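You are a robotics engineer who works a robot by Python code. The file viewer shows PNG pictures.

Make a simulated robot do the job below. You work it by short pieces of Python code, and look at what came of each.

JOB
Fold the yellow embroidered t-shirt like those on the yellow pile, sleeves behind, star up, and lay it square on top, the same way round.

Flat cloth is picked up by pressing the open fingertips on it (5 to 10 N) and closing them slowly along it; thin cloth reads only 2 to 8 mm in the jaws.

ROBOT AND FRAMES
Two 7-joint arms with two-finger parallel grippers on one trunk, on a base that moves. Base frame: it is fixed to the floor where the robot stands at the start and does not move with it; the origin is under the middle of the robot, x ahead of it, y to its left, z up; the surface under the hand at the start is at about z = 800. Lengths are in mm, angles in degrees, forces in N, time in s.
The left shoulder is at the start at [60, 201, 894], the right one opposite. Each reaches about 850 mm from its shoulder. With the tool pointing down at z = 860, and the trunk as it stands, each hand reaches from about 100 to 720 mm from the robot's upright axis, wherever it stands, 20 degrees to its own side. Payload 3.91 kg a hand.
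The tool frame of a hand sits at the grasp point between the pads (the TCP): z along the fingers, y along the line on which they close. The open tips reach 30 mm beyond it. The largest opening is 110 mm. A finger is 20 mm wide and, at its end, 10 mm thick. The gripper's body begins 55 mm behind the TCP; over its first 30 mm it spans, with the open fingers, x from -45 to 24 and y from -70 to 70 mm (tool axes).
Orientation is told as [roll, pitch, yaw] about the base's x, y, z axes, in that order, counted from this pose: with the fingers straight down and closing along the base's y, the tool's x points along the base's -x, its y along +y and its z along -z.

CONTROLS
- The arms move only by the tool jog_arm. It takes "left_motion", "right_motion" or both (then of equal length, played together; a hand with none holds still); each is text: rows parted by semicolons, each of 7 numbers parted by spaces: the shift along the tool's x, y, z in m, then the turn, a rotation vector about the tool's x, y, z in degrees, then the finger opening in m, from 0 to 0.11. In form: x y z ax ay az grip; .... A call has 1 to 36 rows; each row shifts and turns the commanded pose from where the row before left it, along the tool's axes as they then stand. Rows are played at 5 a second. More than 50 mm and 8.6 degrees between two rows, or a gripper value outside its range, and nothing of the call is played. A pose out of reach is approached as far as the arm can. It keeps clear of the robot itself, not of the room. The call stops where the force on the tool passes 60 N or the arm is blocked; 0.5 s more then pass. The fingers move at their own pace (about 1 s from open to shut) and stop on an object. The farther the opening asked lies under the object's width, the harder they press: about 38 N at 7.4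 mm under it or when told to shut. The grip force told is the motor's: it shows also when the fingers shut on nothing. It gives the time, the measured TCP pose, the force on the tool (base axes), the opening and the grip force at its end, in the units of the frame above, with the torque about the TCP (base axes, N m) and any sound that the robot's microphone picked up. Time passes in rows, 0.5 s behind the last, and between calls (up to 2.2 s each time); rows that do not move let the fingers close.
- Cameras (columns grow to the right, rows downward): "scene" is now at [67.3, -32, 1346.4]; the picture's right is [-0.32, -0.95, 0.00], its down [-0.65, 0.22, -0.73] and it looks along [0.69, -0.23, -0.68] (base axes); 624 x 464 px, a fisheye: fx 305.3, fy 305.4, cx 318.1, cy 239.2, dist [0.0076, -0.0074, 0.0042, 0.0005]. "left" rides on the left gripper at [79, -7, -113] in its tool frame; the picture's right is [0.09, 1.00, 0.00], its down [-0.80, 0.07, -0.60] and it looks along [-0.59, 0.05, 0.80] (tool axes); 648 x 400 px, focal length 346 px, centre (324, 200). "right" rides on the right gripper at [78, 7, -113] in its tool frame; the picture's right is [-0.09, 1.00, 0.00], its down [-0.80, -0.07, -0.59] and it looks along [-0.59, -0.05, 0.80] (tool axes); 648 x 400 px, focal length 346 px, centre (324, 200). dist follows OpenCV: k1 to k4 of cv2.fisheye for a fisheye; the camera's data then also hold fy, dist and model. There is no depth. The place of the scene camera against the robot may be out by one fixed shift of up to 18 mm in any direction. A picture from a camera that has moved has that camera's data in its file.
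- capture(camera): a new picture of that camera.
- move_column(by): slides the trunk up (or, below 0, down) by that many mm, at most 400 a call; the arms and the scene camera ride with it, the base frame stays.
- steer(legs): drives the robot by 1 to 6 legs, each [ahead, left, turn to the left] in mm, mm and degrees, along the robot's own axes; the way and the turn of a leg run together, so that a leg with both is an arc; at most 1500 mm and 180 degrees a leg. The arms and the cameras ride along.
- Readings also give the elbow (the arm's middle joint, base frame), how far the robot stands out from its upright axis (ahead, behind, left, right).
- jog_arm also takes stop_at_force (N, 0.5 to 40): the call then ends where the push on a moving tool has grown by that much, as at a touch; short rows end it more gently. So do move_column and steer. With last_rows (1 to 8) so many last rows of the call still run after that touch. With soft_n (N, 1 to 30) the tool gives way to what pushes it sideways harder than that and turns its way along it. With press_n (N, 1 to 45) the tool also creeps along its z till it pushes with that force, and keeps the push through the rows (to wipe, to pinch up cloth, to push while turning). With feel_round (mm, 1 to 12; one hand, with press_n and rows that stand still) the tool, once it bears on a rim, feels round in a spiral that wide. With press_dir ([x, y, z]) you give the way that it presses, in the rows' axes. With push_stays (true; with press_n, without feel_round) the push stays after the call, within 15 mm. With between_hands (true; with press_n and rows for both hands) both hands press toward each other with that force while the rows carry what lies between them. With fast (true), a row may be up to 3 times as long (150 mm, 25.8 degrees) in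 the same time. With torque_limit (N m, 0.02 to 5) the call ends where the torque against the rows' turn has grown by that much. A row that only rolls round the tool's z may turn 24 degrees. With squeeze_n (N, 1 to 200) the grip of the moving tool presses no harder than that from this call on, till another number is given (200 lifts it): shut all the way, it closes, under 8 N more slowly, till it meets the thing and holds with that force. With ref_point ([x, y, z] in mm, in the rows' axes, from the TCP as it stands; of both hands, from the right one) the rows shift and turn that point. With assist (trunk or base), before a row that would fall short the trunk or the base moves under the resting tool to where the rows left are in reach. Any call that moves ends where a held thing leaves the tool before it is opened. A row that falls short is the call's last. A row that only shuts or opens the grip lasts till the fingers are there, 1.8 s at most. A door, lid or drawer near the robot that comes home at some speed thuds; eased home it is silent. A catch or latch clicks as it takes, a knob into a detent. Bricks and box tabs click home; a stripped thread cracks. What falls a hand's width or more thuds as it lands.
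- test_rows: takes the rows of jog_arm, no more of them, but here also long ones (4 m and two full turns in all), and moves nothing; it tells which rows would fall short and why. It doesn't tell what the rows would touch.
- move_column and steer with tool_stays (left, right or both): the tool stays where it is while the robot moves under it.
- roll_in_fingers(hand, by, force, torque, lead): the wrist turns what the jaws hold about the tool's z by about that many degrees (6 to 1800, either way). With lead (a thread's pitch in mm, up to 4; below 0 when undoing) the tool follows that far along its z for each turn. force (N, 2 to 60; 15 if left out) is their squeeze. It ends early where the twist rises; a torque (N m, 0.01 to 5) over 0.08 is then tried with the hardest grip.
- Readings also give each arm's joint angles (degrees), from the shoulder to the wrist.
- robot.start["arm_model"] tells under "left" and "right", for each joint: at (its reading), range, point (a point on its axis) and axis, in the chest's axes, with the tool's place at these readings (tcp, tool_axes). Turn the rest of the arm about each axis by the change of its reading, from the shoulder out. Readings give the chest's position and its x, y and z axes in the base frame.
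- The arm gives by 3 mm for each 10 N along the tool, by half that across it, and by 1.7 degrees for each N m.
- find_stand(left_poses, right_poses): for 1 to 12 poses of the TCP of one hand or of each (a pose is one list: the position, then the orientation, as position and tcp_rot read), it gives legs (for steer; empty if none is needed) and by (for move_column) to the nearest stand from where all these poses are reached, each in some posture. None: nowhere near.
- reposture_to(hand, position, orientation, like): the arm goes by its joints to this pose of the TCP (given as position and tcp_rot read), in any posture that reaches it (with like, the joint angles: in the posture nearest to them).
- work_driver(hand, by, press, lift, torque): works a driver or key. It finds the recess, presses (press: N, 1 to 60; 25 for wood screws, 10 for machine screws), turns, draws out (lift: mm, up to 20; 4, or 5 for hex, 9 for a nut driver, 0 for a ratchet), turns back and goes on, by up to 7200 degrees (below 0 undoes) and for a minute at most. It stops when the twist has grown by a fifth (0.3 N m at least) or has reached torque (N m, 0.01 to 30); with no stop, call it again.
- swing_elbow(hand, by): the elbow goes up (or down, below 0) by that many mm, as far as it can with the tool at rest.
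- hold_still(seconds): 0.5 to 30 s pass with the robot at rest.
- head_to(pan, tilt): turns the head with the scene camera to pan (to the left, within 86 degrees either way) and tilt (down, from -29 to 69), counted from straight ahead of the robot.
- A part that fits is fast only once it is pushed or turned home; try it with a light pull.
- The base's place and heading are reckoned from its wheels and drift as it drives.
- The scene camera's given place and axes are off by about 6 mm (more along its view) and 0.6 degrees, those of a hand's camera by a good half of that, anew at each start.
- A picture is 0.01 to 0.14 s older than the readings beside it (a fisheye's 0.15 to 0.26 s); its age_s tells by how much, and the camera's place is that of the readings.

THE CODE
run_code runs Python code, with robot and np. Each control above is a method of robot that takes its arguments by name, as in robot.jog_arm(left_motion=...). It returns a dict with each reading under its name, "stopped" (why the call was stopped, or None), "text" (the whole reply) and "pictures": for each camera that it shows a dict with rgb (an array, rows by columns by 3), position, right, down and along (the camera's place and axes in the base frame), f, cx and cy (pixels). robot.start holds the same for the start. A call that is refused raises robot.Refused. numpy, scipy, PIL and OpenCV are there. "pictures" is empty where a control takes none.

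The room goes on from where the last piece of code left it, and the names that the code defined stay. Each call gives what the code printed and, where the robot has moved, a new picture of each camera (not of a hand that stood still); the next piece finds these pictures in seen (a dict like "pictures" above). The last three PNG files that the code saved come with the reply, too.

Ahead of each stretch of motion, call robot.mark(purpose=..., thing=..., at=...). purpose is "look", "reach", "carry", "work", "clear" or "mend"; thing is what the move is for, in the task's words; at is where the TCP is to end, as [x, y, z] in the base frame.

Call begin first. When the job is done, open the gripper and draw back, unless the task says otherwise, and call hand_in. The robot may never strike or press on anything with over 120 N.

Request:
begin()

```text
The code runs in /workdir/runs/start0.
clock: 0.0
left_position: [434.3, 100.0, 1071.6]
left_tcp_rot: [0.0, 0.1, 0.0]
left_contact_force: [0.0, 0.0, 0.0]
left_wrist_torque: [0.0, 0.0, 0.0]
left_opening: 109.9
left_finger_force: 0.2
left_joint angles: [-30.4, 21.5, 1.4, 66.5, -17.9, 102.2, 29.5]
left_elbow: [167.0, 250.0, 1211.0]
right_position: [404.9, -186.2, 1140.8]
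right_tcp_rot: [0.0, 0.0, 0.0]
right_contact_force: [0.0, 0.0, 0.0]
right_wrist_torque: [0.0, 0.0, 0.0]
right_opening: 109.9
right_finger_force: 0.0
right_joint angles: [-24.3, 14.5, 2.9, 58.3, -20.5, 115.2, 19.7]
right_elbow: [137.0, -281.0, 1214.0]
trunk travel left (down, up): [-338.0, 252.0]
robot x, y, heading: [3.0, -3.0, 0.2]
stands out: [480.0, 290.0, 330.0, 360.0]
chest position: [1.4, -0.2, 894.2]
chest axes: [[1.0, 0.0, -0.0016], [0.0, 1.0, 0.0002], [0.0016, -0.0002, 1.0]]
head pan, tilt: [-18.4, 42.9]
at 0 s; pictures: scene, right, left
```

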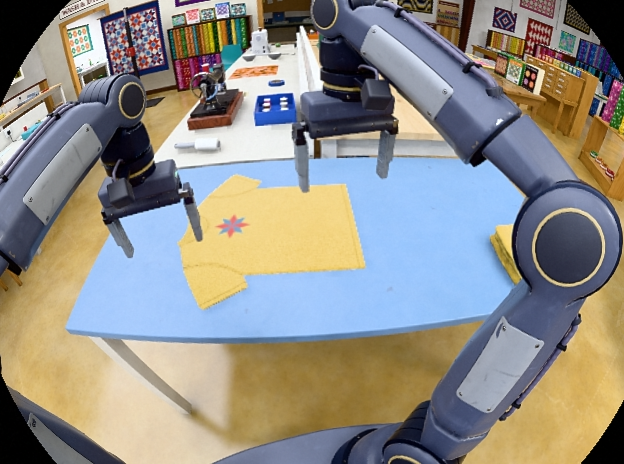

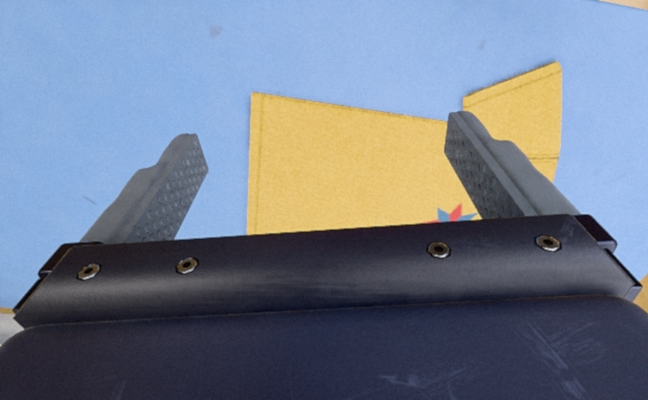

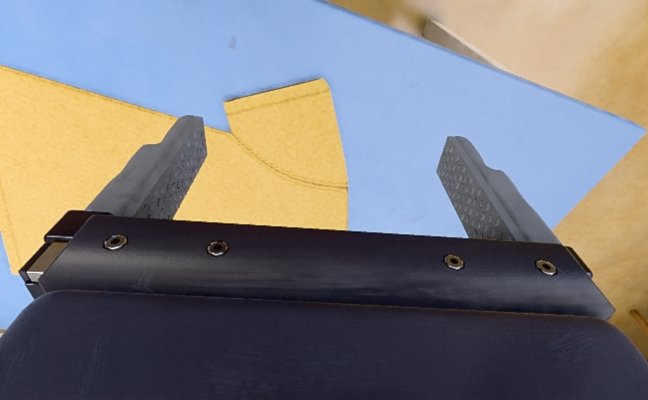

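```python
from PIL import Image
import cv2, os
print(robot.start.keys())
P=robot.start['pictures']
for k,v in P.items():
    print(k,{a:b for a,b in v.items() if a!='rgb'})
def save(img,name,s=2,crop=None):
    im=Image.fromarray(img)
    if crop: im=im.crop(crop)
    im=im.resize((int(im.width*s),int(im.height*s)),Image.BICUBIC)
    im.save(name)
save(P['scene']['rgb'],'s0.png',2.5)
print(robot.start['arm_model'])
print(os.getcwd())
```

```text
dict_keys(['stopped', 'text', 'clock', 'left_position', 'left_tcp_rot', 'left_contact_force', 'left_wrist_torque', 'left_opening', 'left_finger_force', 'left_joint angles', 'left_elbow', 'right_position', 'right_tcp_rot', 'right_contact_force', 'right_wrist_torque', 'right_opening', 'right_finger_force', 'right_joint angles', 'right_elbow', 'trunk travel left (down, up)', 'robot x, y, heading', 'stands out', 'chest position', 'chest axes', 'head pan, tilt', 'pictures', 'arm_model'])
scene {'position': array([  67.3,  -32. , 1346.4]), 'right': array([-3.162e-01, -9.487e-01,  3.000e-04]), 'down': array([-0.6475,  0.2156, -0.7309]), 'along': array([ 0.6934, -0.2313, -0.6825]), 'f': 305.3, 'cx': 318.1, 'cy': 239.2, 'fy': 305.4, 'dist': array([ 0.0076, -0.0074,  0.0042,  0.0005]), 'model': 'fisheye', 'age_s': 0.203}
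right {'position': array([ 326.8, -178.5, 1254.9]), 'right': array([0.0891, 0.9961, 0.0017]), 'down': array([ 0.8018, -0.0727,  0.5932]), 'along': array([ 0.591 , -0.0516, -0.805 ]), 'f': 345.9, 'cx': 324.0, 'cy': 200.0, 'age_s': 0.038}
left {'position': array([ 355.4,   92.2, 1185.4]), 'right': array([-0.0878,  0.9961,  0.0023]), 'down': array([0.802 , 0.0693, 0.5933]), 'along': array([ 0.5908,  0.054 , -0.805 ]), 'f': 345.9, 'cx': 324.0, 'cy': 200.0, 'age_s': 0.044}
{'left': {'at': [-30.38, 21.54, 1.4, 66.5, -17.92, 102.23, 29.48], 'range': [[-129.0, 129.0], [-84.0, 118.0], [-147.0, 147.0], [2.0, 152.0], [-164.0, 164.0], [-115.0, 115.0], [-172.0, 172.0]], 'point': [[58.8, 146.4, -150.9], [58.6, 201.6, 0.3], [90.5, 216.3, 95.4], [165.1, 250.5, 317.3], [250.0, 202.5, 338.6], [430.4, 100.5, 383.9], [430.6, 100.5, 313.9]], 'axis': [[-0.0015, 0.3431, 0.9393], [0.5061, 0.8104, -0.2952], [-0.3152, -0.1448, -0.9379], [0.5256, 0.7962, -0.2996], [-0.8503, 0.481, -0.2136], [0.4921, 0.8705, 0.0011], [-0.0021, 0.0, 1.0]], 'slides': [False, False, False, False, False, False, False], 'tcp': [430.9, 100.5, 178.9], 'tool_axes': [[-1.0, 0.0, -0.0021], [0.0, 1.0, 0.0], [0.0021, 0.0, -1.0]]}, 'right': {'at': [-24.33, 14.5, 2.85, 58.31, -20.53, 115.17, 19.68], 'range': [[-129.0, 129.0], [-84.0, 118.0], [-147.0, 147.0], [2.0, 152.0], [-164.0, 164.0], [-115.0, 115.0], [-172.0, 172.0]], 'point': [[58.8, -146.1, -150.8], [58.6, -201.2, 0.4], [81.6, -225.0, 96.2], [135.2, -280.6, 319.9], [220.2, -250.2, 362.5], [400.8, -185.7, 453.2], [401.0, -185.7, 383.2]], 'axis': [[0.0015, 0.3427, -0.9395], [-0.4125, 0.856, 0.3116], [0.2266, -0.2349, 0.9453], [-0.4559, 0.832, 0.3161], [0.8514, 0.3042, 0.4273], [-0.336, 0.9419, -0.001], [0.0023, -0.0003, -1.0]], 'slides': [False, False, False, False, False,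 False, False], 'tcp': [401.3, -185.8, 248.2], 'tool_axes': [[-1.0, 0.0008, -0.0023], [0.0008, 1.0, -0.0003], [0.0023, -0.0003, -1.0]]}}
/workdir/runs/start0
at 0 s; pictures: s0.png
```

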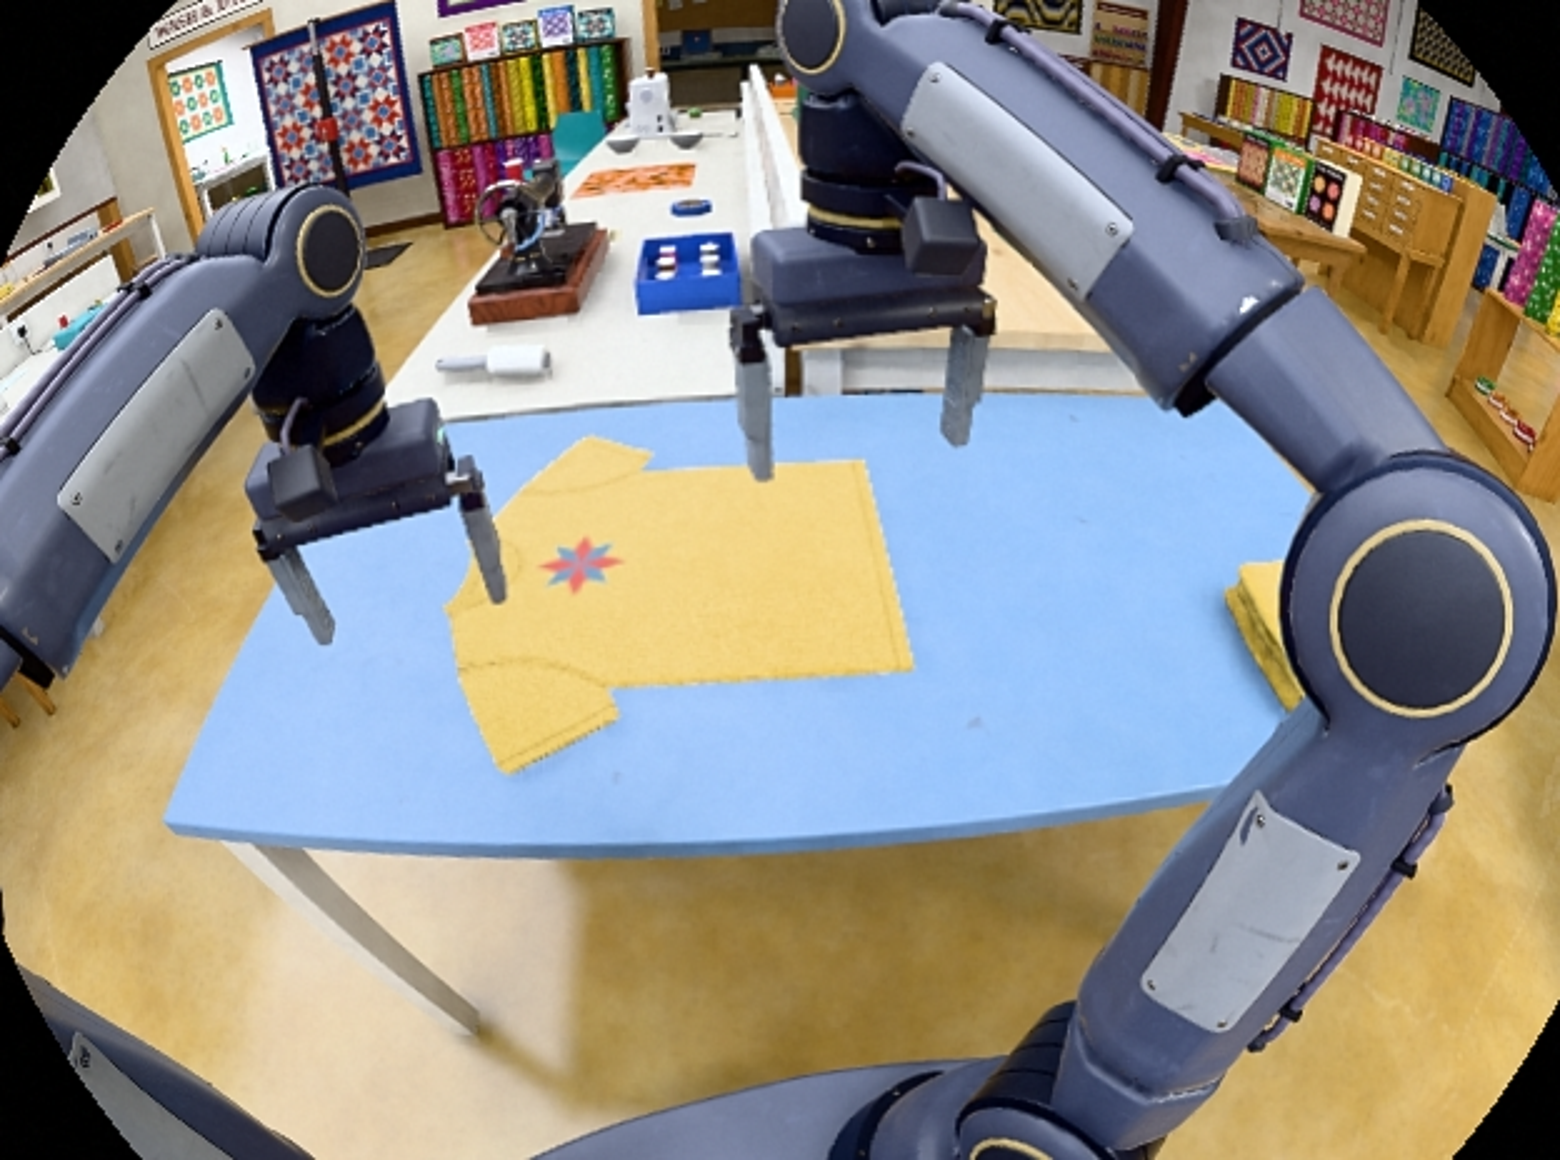

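```python
from PIL import ImageDraw
def proj(c,Pw):
    Pw=np.asarray(Pw,float)
    d=Pw-np.asarray(c['position'])
    x=d@np.asarray(c['right']); y=d@np.asarray(c['down']); z=d@np.asarray(c['along'])
    if c.get('model')=='fisheye':
        r=np.hypot(x,y); th=np.arctan2(r,z); k=c['dist']
        td=th*(1+k[0]*th**2+k[1]*th**4+k[2]*th**6+k[3]*th**8)
        s=td/np.maximum(r,1e-9)
        return np.stack([c['cx']+c['f']*x*s,c['cy']+c['fy']*y*s],-1)
    z=np.where(z>1,z,np.nan)
    return np.stack([c['cx']+c['f']*x/z,c['cy']+c['f']*y/z],-1)
def ray(c,u,v):
    a=(u-c['cx'])/c['f']; b=(v-c['cy'])/c.get('fy',c['f'])
    if c.get('model')=='fisheye':
        td=np.hypot(a,b); th=td; k=c['dist']
        for i in range(20):
            th=td/(1+k[0]*th**2+k[1]*th**4+k[2]*th**6+k[3]*th**8)
        s=np.sin(th)/max(td,1e-9); x,y,z=a*s,b*s,np.cos(th)
    else: x,y,z=a,b,1
    d=x*np.asarray(c['right'])+y*np.asarray(c['down'])+z*np.asarray(c['along'])
    return d/np.linalg.norm(d)
def hit(c,u,v,z=800):
    d=ray(c,u,v); p=np.asarray(c['position']); return p+d*(z-p[2])/d[2]
def topmap(c,name,z=800,xr=(150,950),yr=(-900,450),s=1.0,grid=50,pts=None):
    # picture: up = +x, left = +y
    H=int((xr[1]-xr[0])*s); W=int((yr[1]-yr[0])*s)
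    xs=xr[1]-(np.arange(H)+.5)/s; ys=yr[1]-(np.arange(W)+.5)/s
    X,Y=np.meshgrid(xs,ys,indexing='ij')
    uv=proj(c,np.stack([X,Y,np.full_like(X,z)],-1))
    uv=np.nan_to_num(uv,nan=-10).astype(np.float32)
    im=cv2.remap(c['rgb'],uv[...,0],uv[...,1],cv2.INTER_CUBIC)
    raw=im.copy()
    im=Image.fromarray(im).convert('RGBA'); ov=Image.new('RGBA',im.size); d=ImageDraw.Draw(ov)
    if grid:
        for x in range(int(np.ceil(xr[0]/grid))*grid,int(xr[1]),grid):
            r=(xr[1]-x)*s; d.line([(0,r),(W,r)],fill=(0,0,0,70 if x%100 else 120)); d.text((2,r),str(x),fill=(200,0,0,255))
        for y in range(int(np.ceil(yr[0]/grid))*grid,int(yr[1]),grid):
            q=(yr[1]-y)*s; d.line([(q,0),(q,H)],fill=(0,0,0,70 if y%100 else 120)); d.text((q+2,2),str(y),fill=(200,0,0,255))
    if pts is not None:
        for p in pts:
            q=(yr[1]-p[1])*s; r=(xr[1]-p[0])*s; d.ellipse([q-3,r-3,q+3,r+3],outline=(255,0,255,255))
    Image.alpha_composite(im,ov).convert('RGB').save(name)
    return raw
topmap(P['scene'],'m0.png',s=1.1)
topmap(P['left'],'m1.png',s=1.1)
topmap(P['right'],'m2.png',s=1.1)
```

```text
at 0 s; pictures: m0.png, m1.png, m2.png
```

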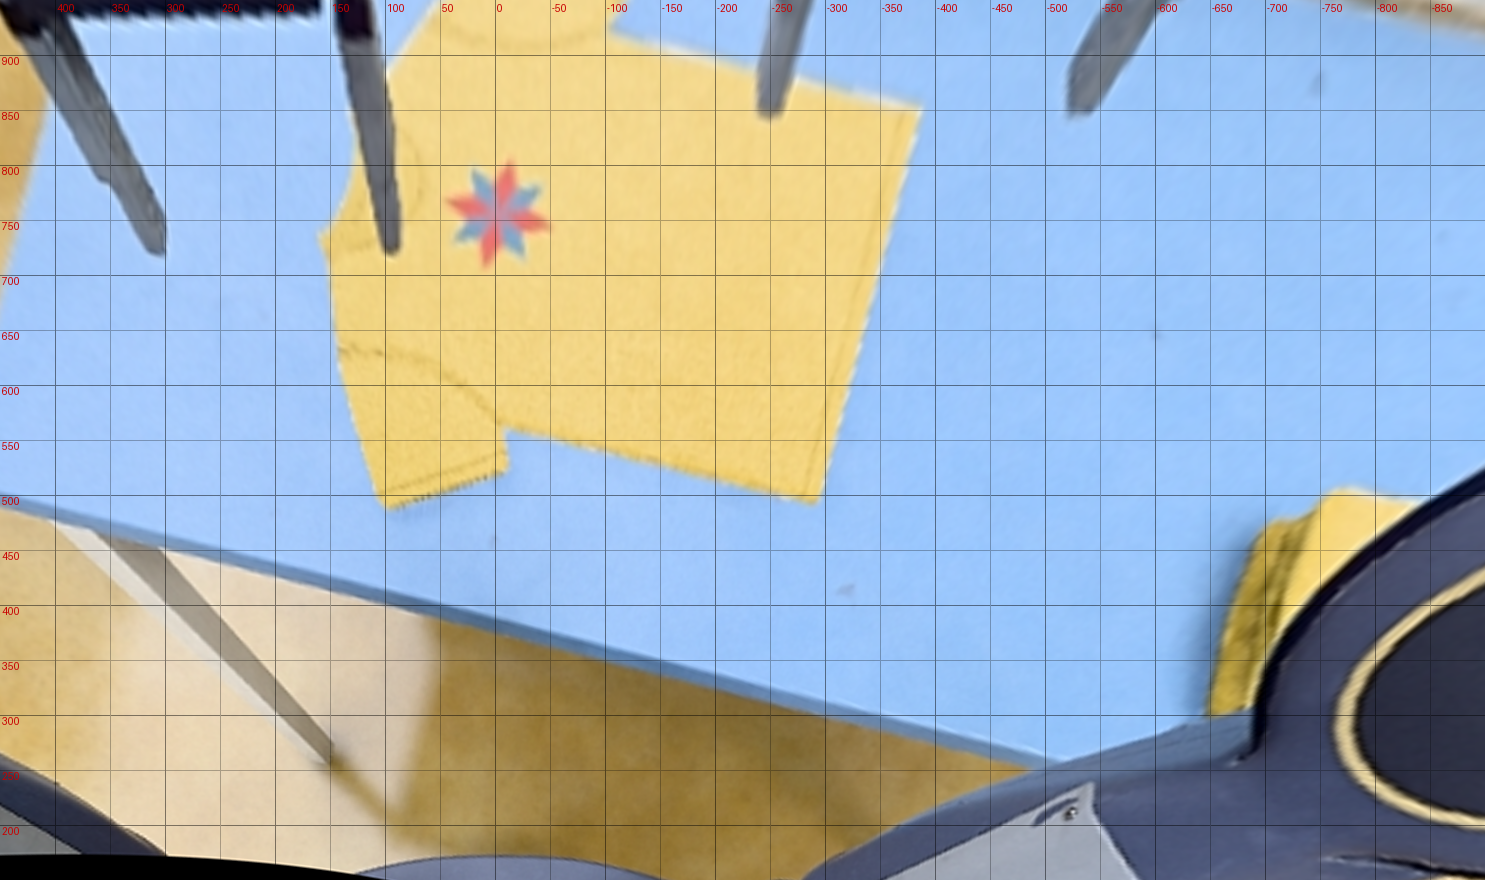

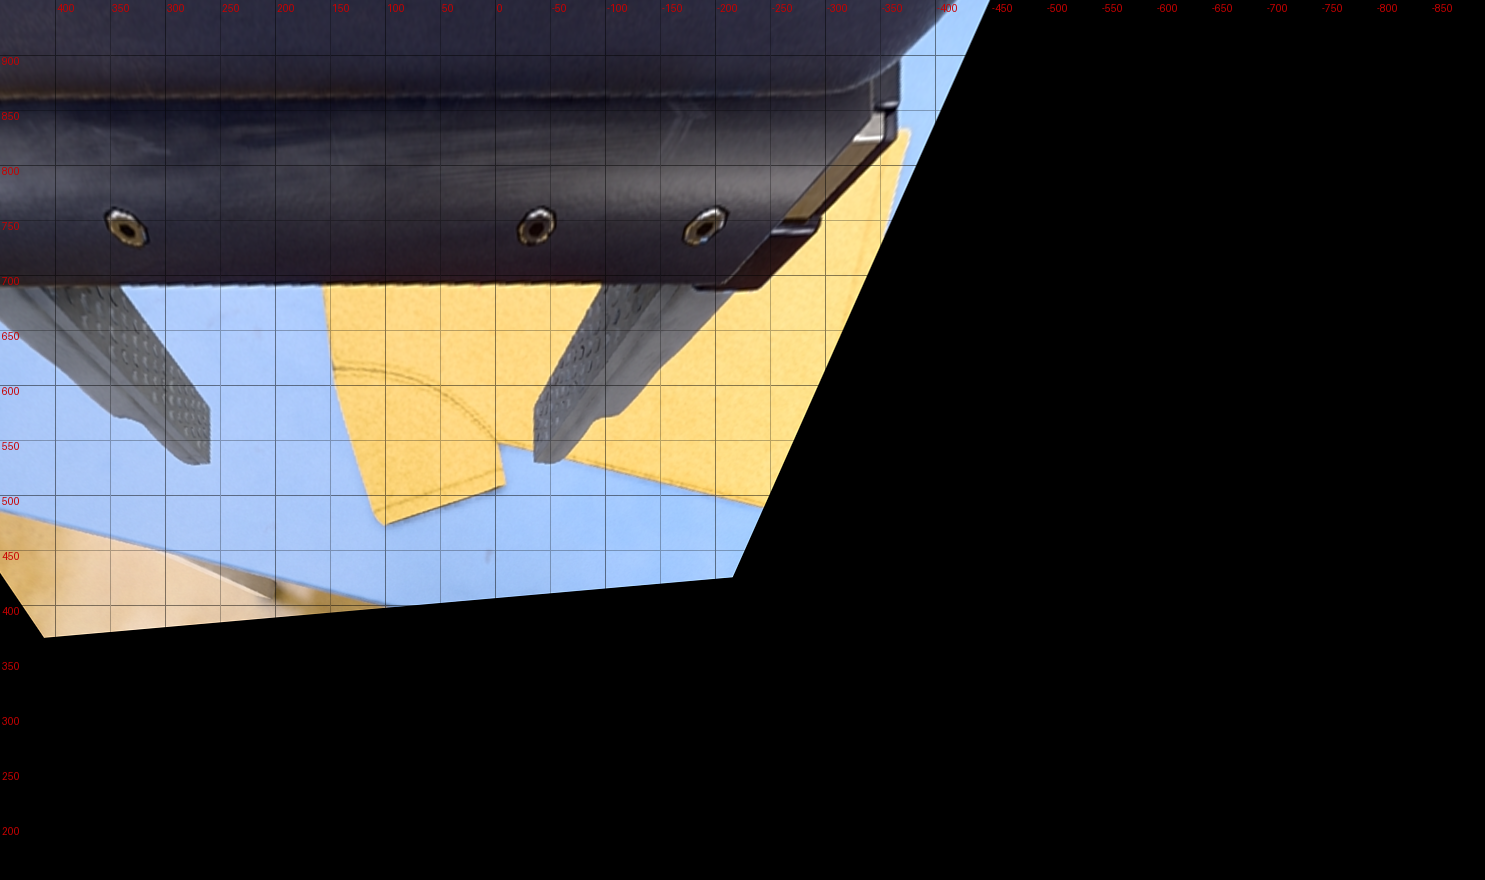

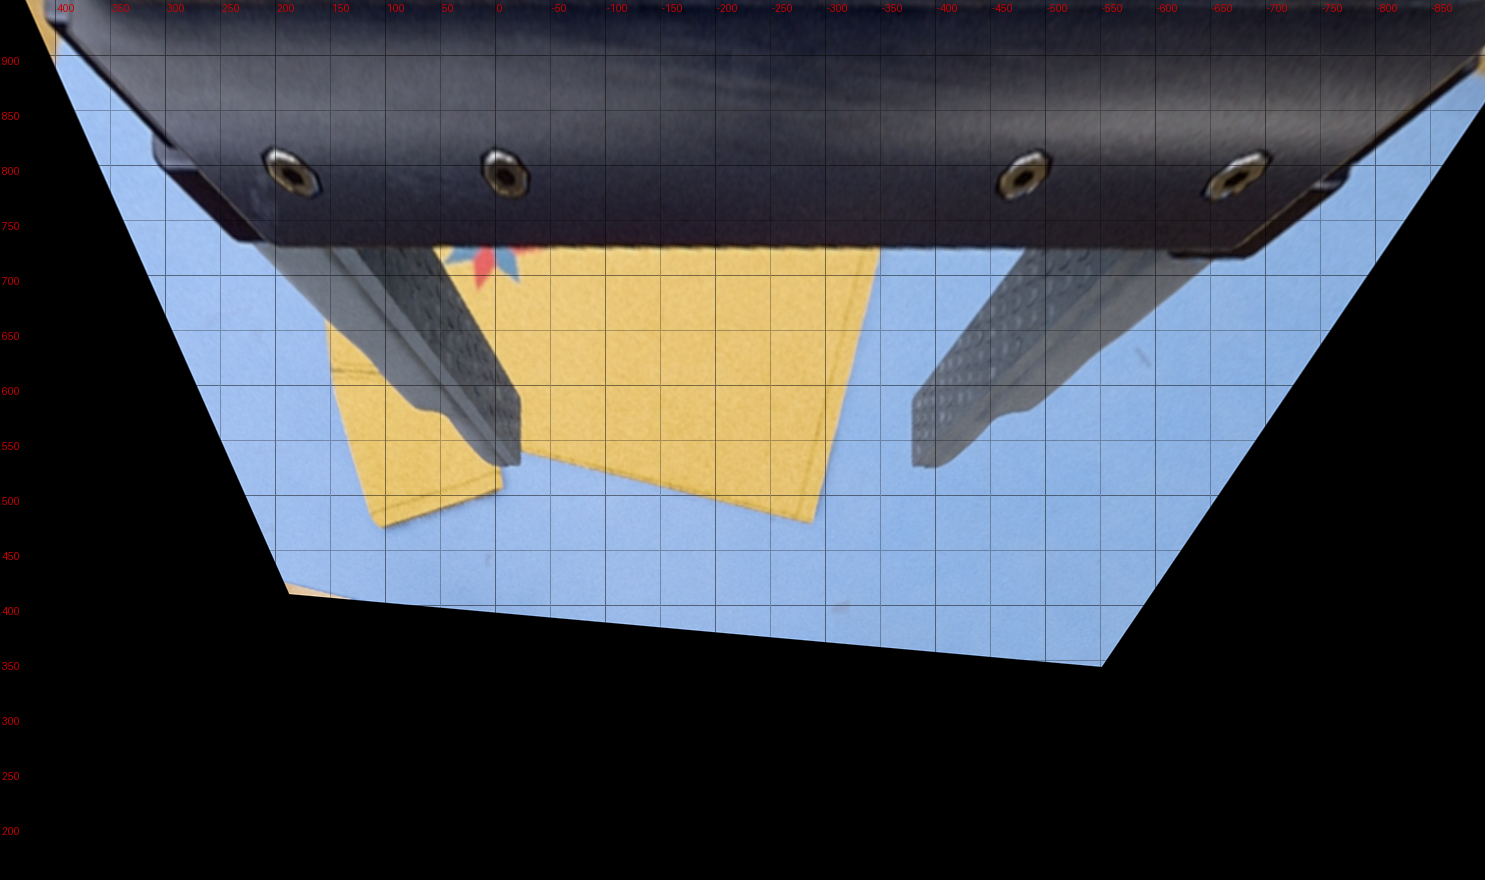

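```python
robot.mark(purpose="look", thing="yellow pile", at=[404.9,-186.2,1140.8])
r=robot.head_to(pan=-50,tilt=58)
print(r['text'])
c=robot.capture(camera='scene')['pictures']['scene']
save(c['rgb'],'s1.png',2.5)
print({a:b for a,b in c.items() if a!='rgb'})
```

```text
clock: 1.4
left_position: [434.4, 100.1, 1072.0]
left_tcp_rot: [0.0, 0.1, 0.0]
left_contact_force: [0.1, -0.1, -0.3]
left_wrist_torque: [0.02, 0.02, 0.01]
left_opening: 109.9
left_finger_force: 0.0
left_joint angles: [-30.4, 21.6, 1.4, 66.3, -17.9, 102.4, 29.4]
left_elbow: [167.0, 250.0, 1211.0]
right_position: [405.1, -186.1, 1141.2]
right_tcp_rot: [0.0, 0.1, 0.0]
right_contact_force: [0.0, 0.0, 0.1]
right_wrist_torque: [0.01, -0.01, -0.01]
right_opening: 109.9
right_finger_force: 0.0
right_joint angles: [-24.3, 14.6, 2.9, 58.1, -20.5, 115.3, 19.7]
right_elbow: [138.0, -281.0, 1214.0]
trunk travel left (down, up): [-338.0, 252.0]
robot x, y, heading: [3.0, -3.0, 0.2]
stands out: [490.0, 290.0, 330.0, 360.0]
chest position: [1.4, -0.2, 894.2]
chest axes: [[1.0, 0.0, -0.0016], [0.0, 1.0, 0.0002], [0.0016, -0.0002, 1.0]]
head pan, tilt: [-50.0, 58.0]
{'position': array([  24.4,  -62.7, 1322.4]), 'right': array([-0.7662, -0.6427,  0.0011]), 'down': array([-0.546 ,  0.65  , -0.5286]), 'along': array([ 0.339 , -0.4056, -0.8489]), 'f': 305.3, 'cx': 318.1, 'cy': 239.2, 'fy': 305.4, 'dist': array([ 0.0076, -0.0074,  0.0042,  0.0005]), 'model': 'fisheye', 'age_s': 0.18}
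at 1 s; pictures: scene, s1.png
```

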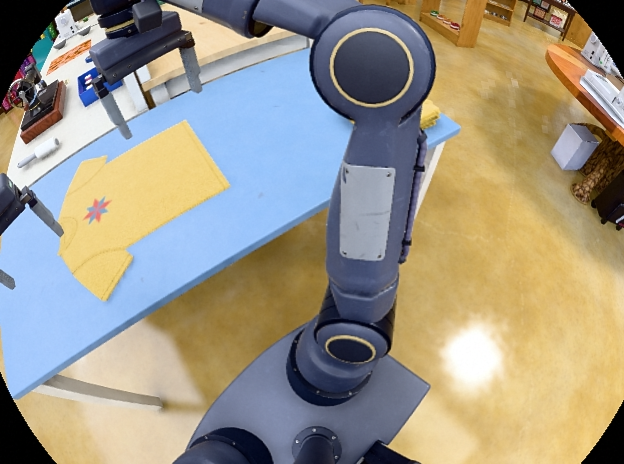

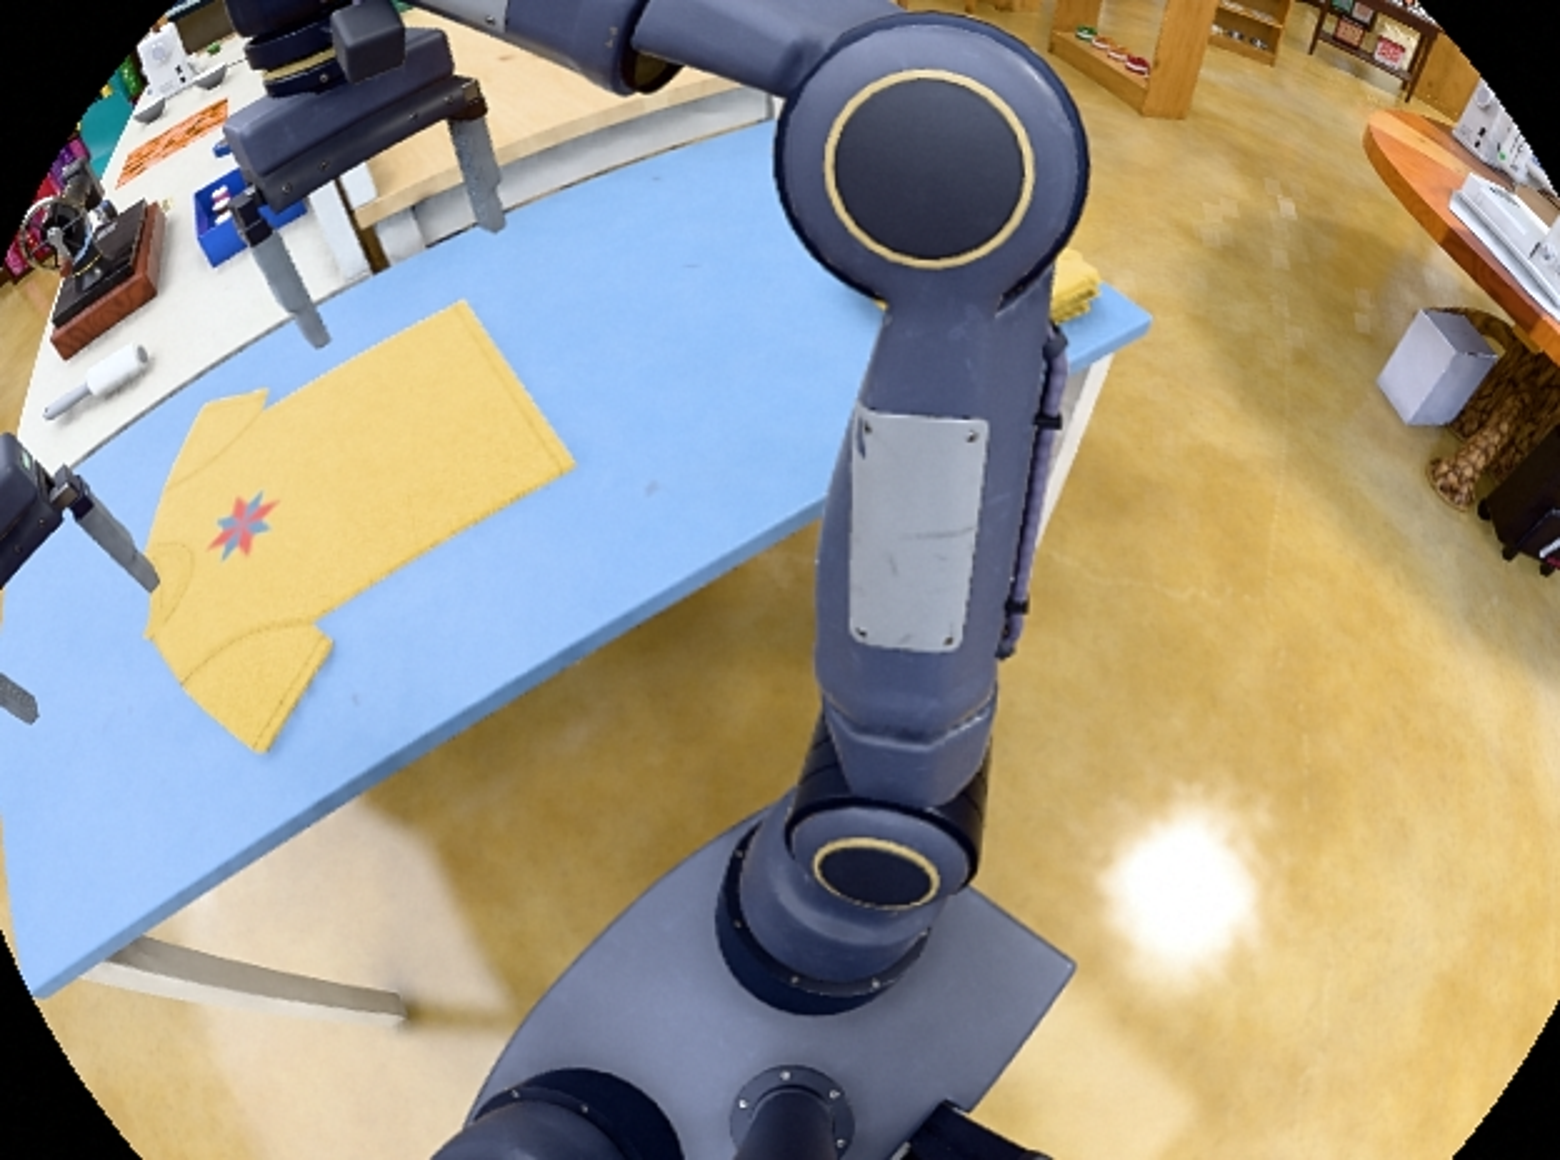

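```python
c1=c
for uv in [(470,1115),(540,1000),(650,890),(760,810),(975,885),(1073,965)]:
    print(uv,[hit(c1,uv[0]/2.5,uv[1]/2.5,z).round() for z in (700,740)])
A=np.radians(-14.2)
U=np.array([np.cos(A),np.sin(A),0]); V=np.array([-np.sin(A),np.cos(A),0]); Z=np.array([0,0,1.])
def T2B(u,v,z=800): return u*U+v*V+z*Z
def B2T(p): p=np.asarray(p,float); return np.array([p@U,p@V,p[2]])
def tcam(c):
    d=dict(c)
    for k in ('position','right','down','along'): d[k]=B2T(c[k])
    return d
topmap(tcam(c1),'m0.png',xr=(200,1250),yr=(-1150,650),s=0.85)
topmap(tcam(P['scene']),'m1.png',xr=(200,1250),yr=(-1150,650),s=0.85)
```

```text
(470, 1115) [array([159., 180., 700.]), array([151., 164., 740.])]
(540, 1000) [array([186.,  63., 700.]), array([175.,  55., 740.])]
(650, 890) [array([183., -69., 700.]), array([173., -69., 740.])]
(760, 810) [array([ 161., -181.,  700.]), array([ 152., -173.,  740.])]
(975, 885) [array([ -19., -242.,  700.]), array([ -16., -231.,  740.])]
(1073, 965) [array([-127., -236.,  700.]), array([-118., -225.,  740.])]
at 1 s; pictures: m0.png, m1.png
```

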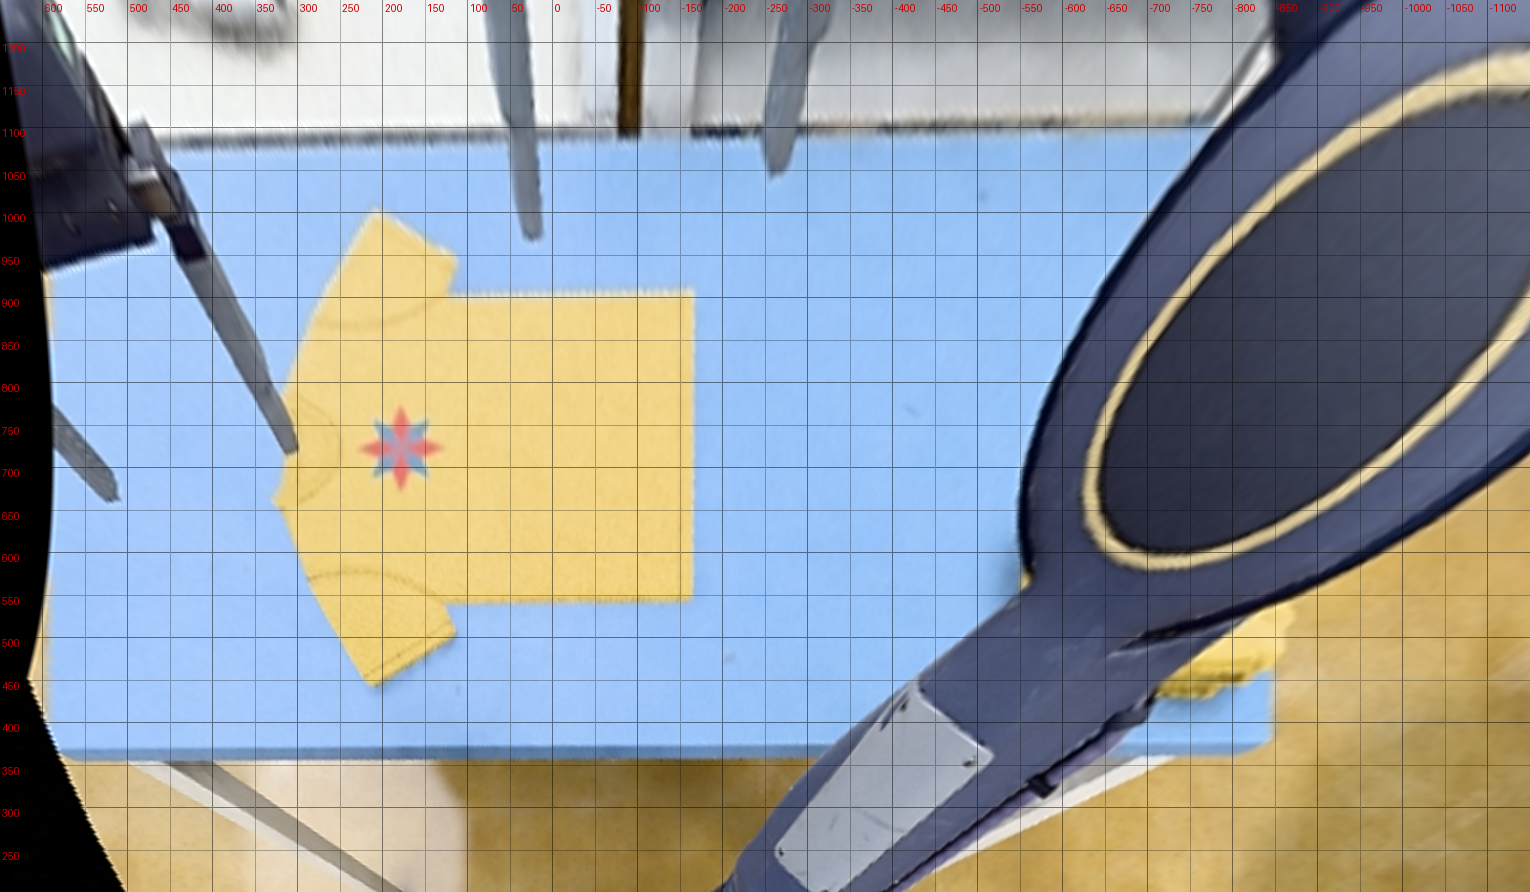

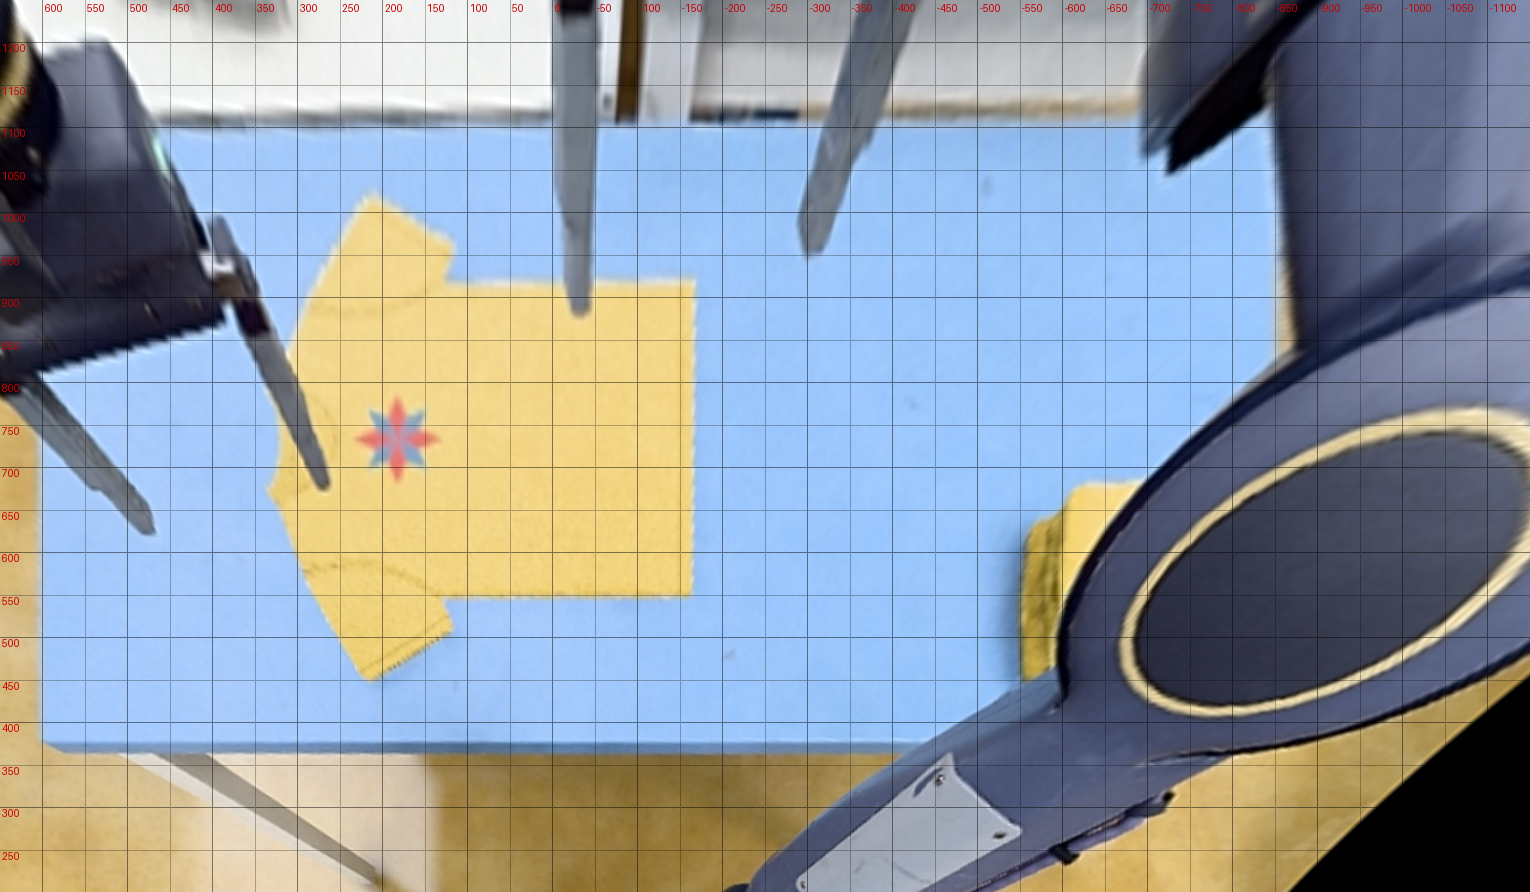

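```python
robot.mark(purpose="look", thing="yellow pile", at=[347,-280,1141])
r=robot.steer(legs=[[0,0,-14.4]])
r=robot.head_to(pan=-18,tilt=42)
print(r['text'])
c2=robot.capture(camera='scene')['pictures']['scene']
save(c2['rgb'],'s1.png',5,crop=(380,150,624,330))
topmap(tcam(c2),'m0.png',z=845,xr=(350,750),yr=(-950,-450),s=2)
```

```text
clock: 4.1
left_position: [445.7, -9.2, 1072.0]
left_tcp_rot: [0.0, 0.1, -14.2]
left_contact_force: [0.0, 0.0, 0.0]
left_wrist_torque: [-0.01, 0.0, 0.0]
left_opening: 109.9
left_finger_force: 0.1
left_joint angles: [-30.4, 21.6, 1.4, 66.3, -17.9, 102.4, 29.4]
left_elbow: [223.0, 202.0, 1211.0]
right_position: [347.3, -279.6, 1141.2]
right_tcp_rot: [0.0, 0.1, -14.2]
right_contact_force: [0.0, 0.1, -0.1]
right_wrist_torque: [-0.01, 0.01, 0.01]
right_opening: 109.9
right_finger_force: 0.0
right_joint angles: [-24.3, 14.6, 2.9, 58.1, -20.5, 115.3, 19.7]
right_elbow: [65.0, -306.0, 1214.0]
trunk travel left (down, up): [-338.0, 252.0]
robot x, y, heading: [-2.2, -0.7, -14.0]
stands out: [490.0, 290.0, 330.0, 360.0]
chest position: [1.4, -0.5, 894.2]
chest axes: [[0.9696, -0.2447, -0.0016], [0.2447, 0.9696, 0.0002], [0.0015, -0.0006, 1.0]]
head pan, tilt: [-18.0, 41.9]
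at 4 s; pictures: scene, right, left, s1.png, m0.png
```

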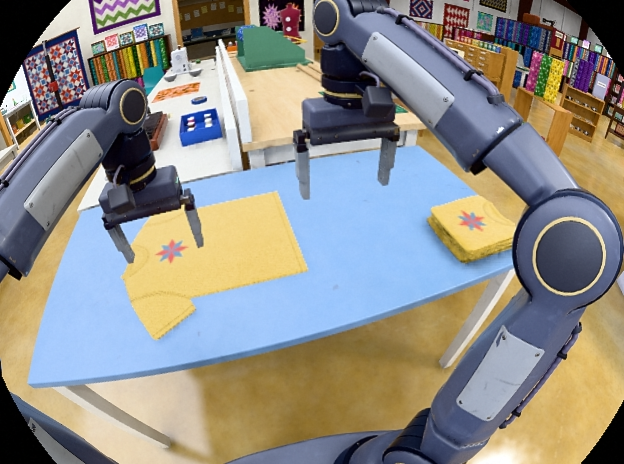

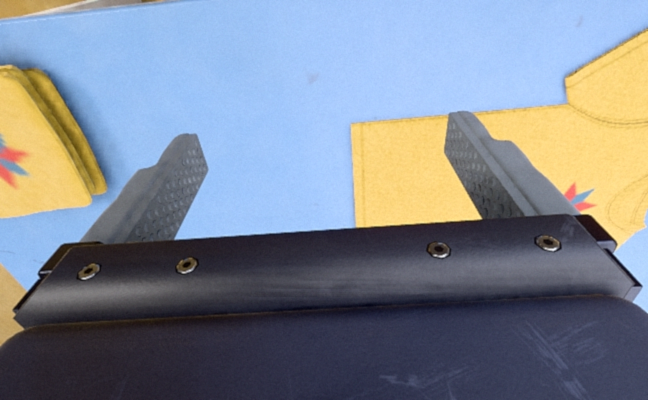

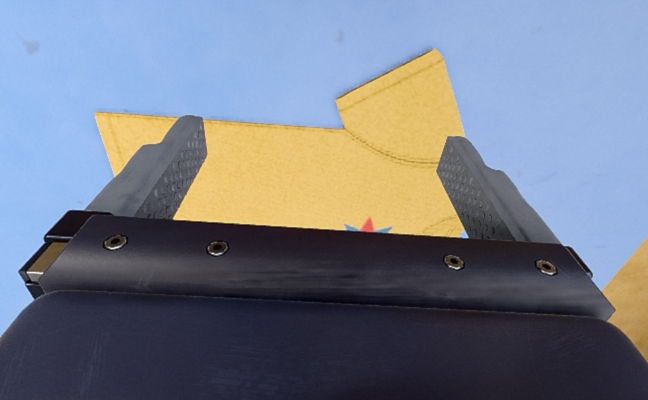

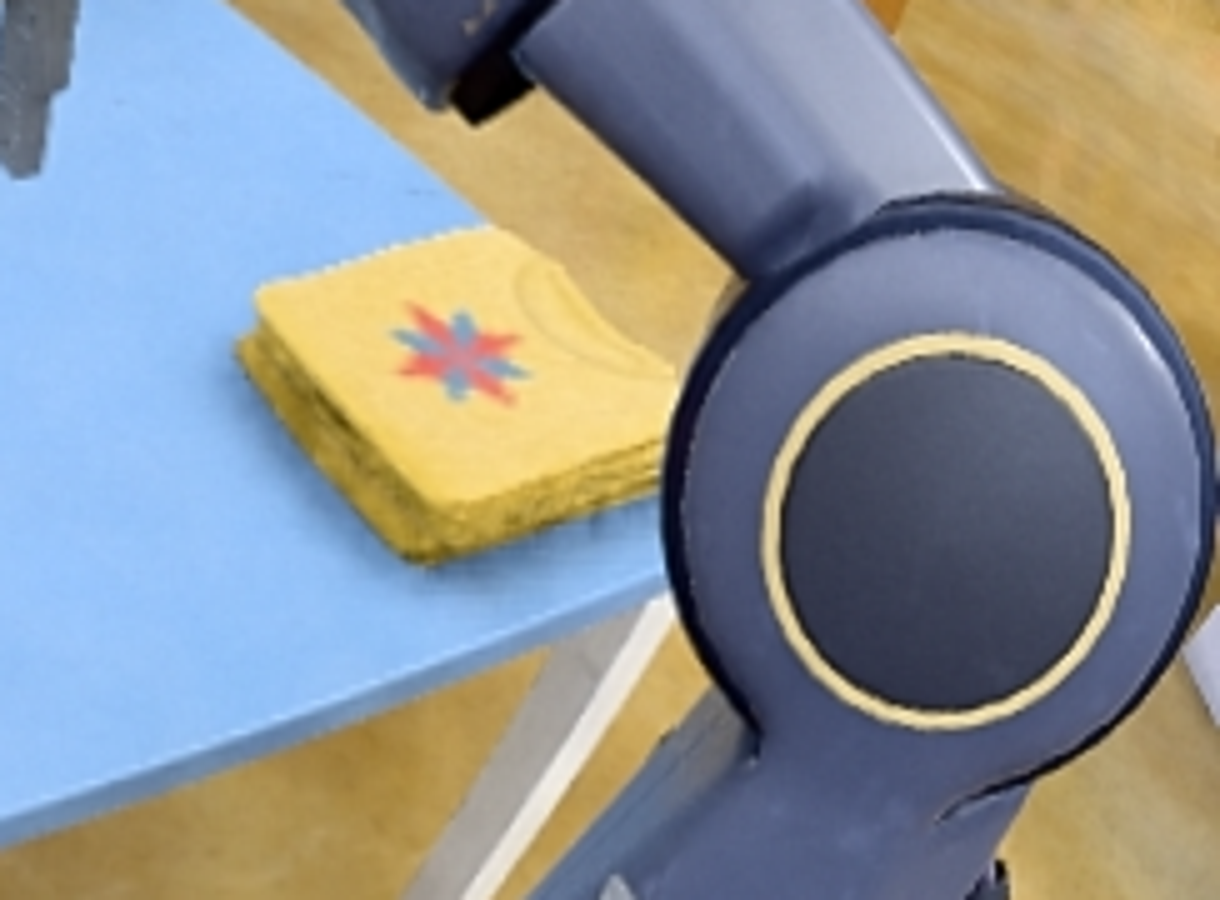

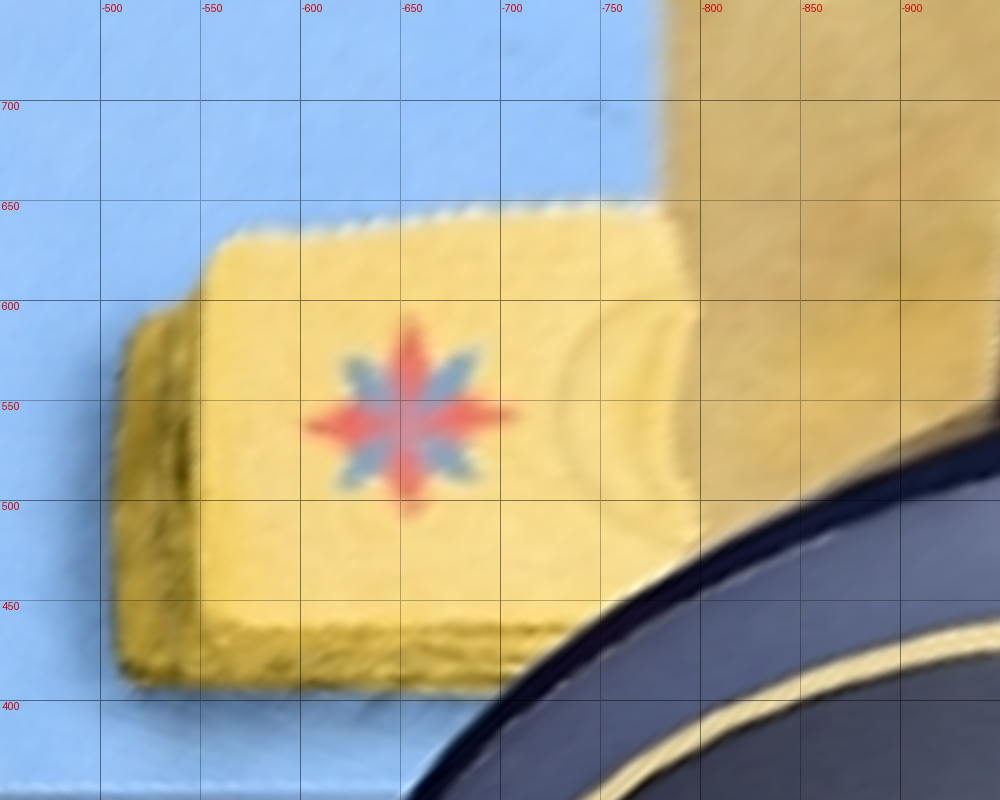

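```python
S2=dict(seen)
save(seen['right']['rgb'],'s1.png',5,crop=(0,40,200,240))
topmap(tcam(seen['right']),'m0.png',z=845,xr=(350,750),yr=(-850,-450),s=2)
topmap(tcam(seen['left']),'m1.png',z=800,xr=(350,750),yr=(-250,450),s=2)
def tri(obs):
    Am=np.zeros((3,3)); b=np.zeros(3)
    for c,u,v in obs:
        d=ray(c,u,v); M=np.eye(3)-np.outer(d,d); Am+=M; b+=M@np.asarray(c['position'])
    p=np.linalg.solve(Am,b)
    return p,[ (proj(c,p)-[u,v]).round(1) for c,u,v in obs]
```

```text
at 4 s; pictures: s1.png, m0.png, m1.png
```

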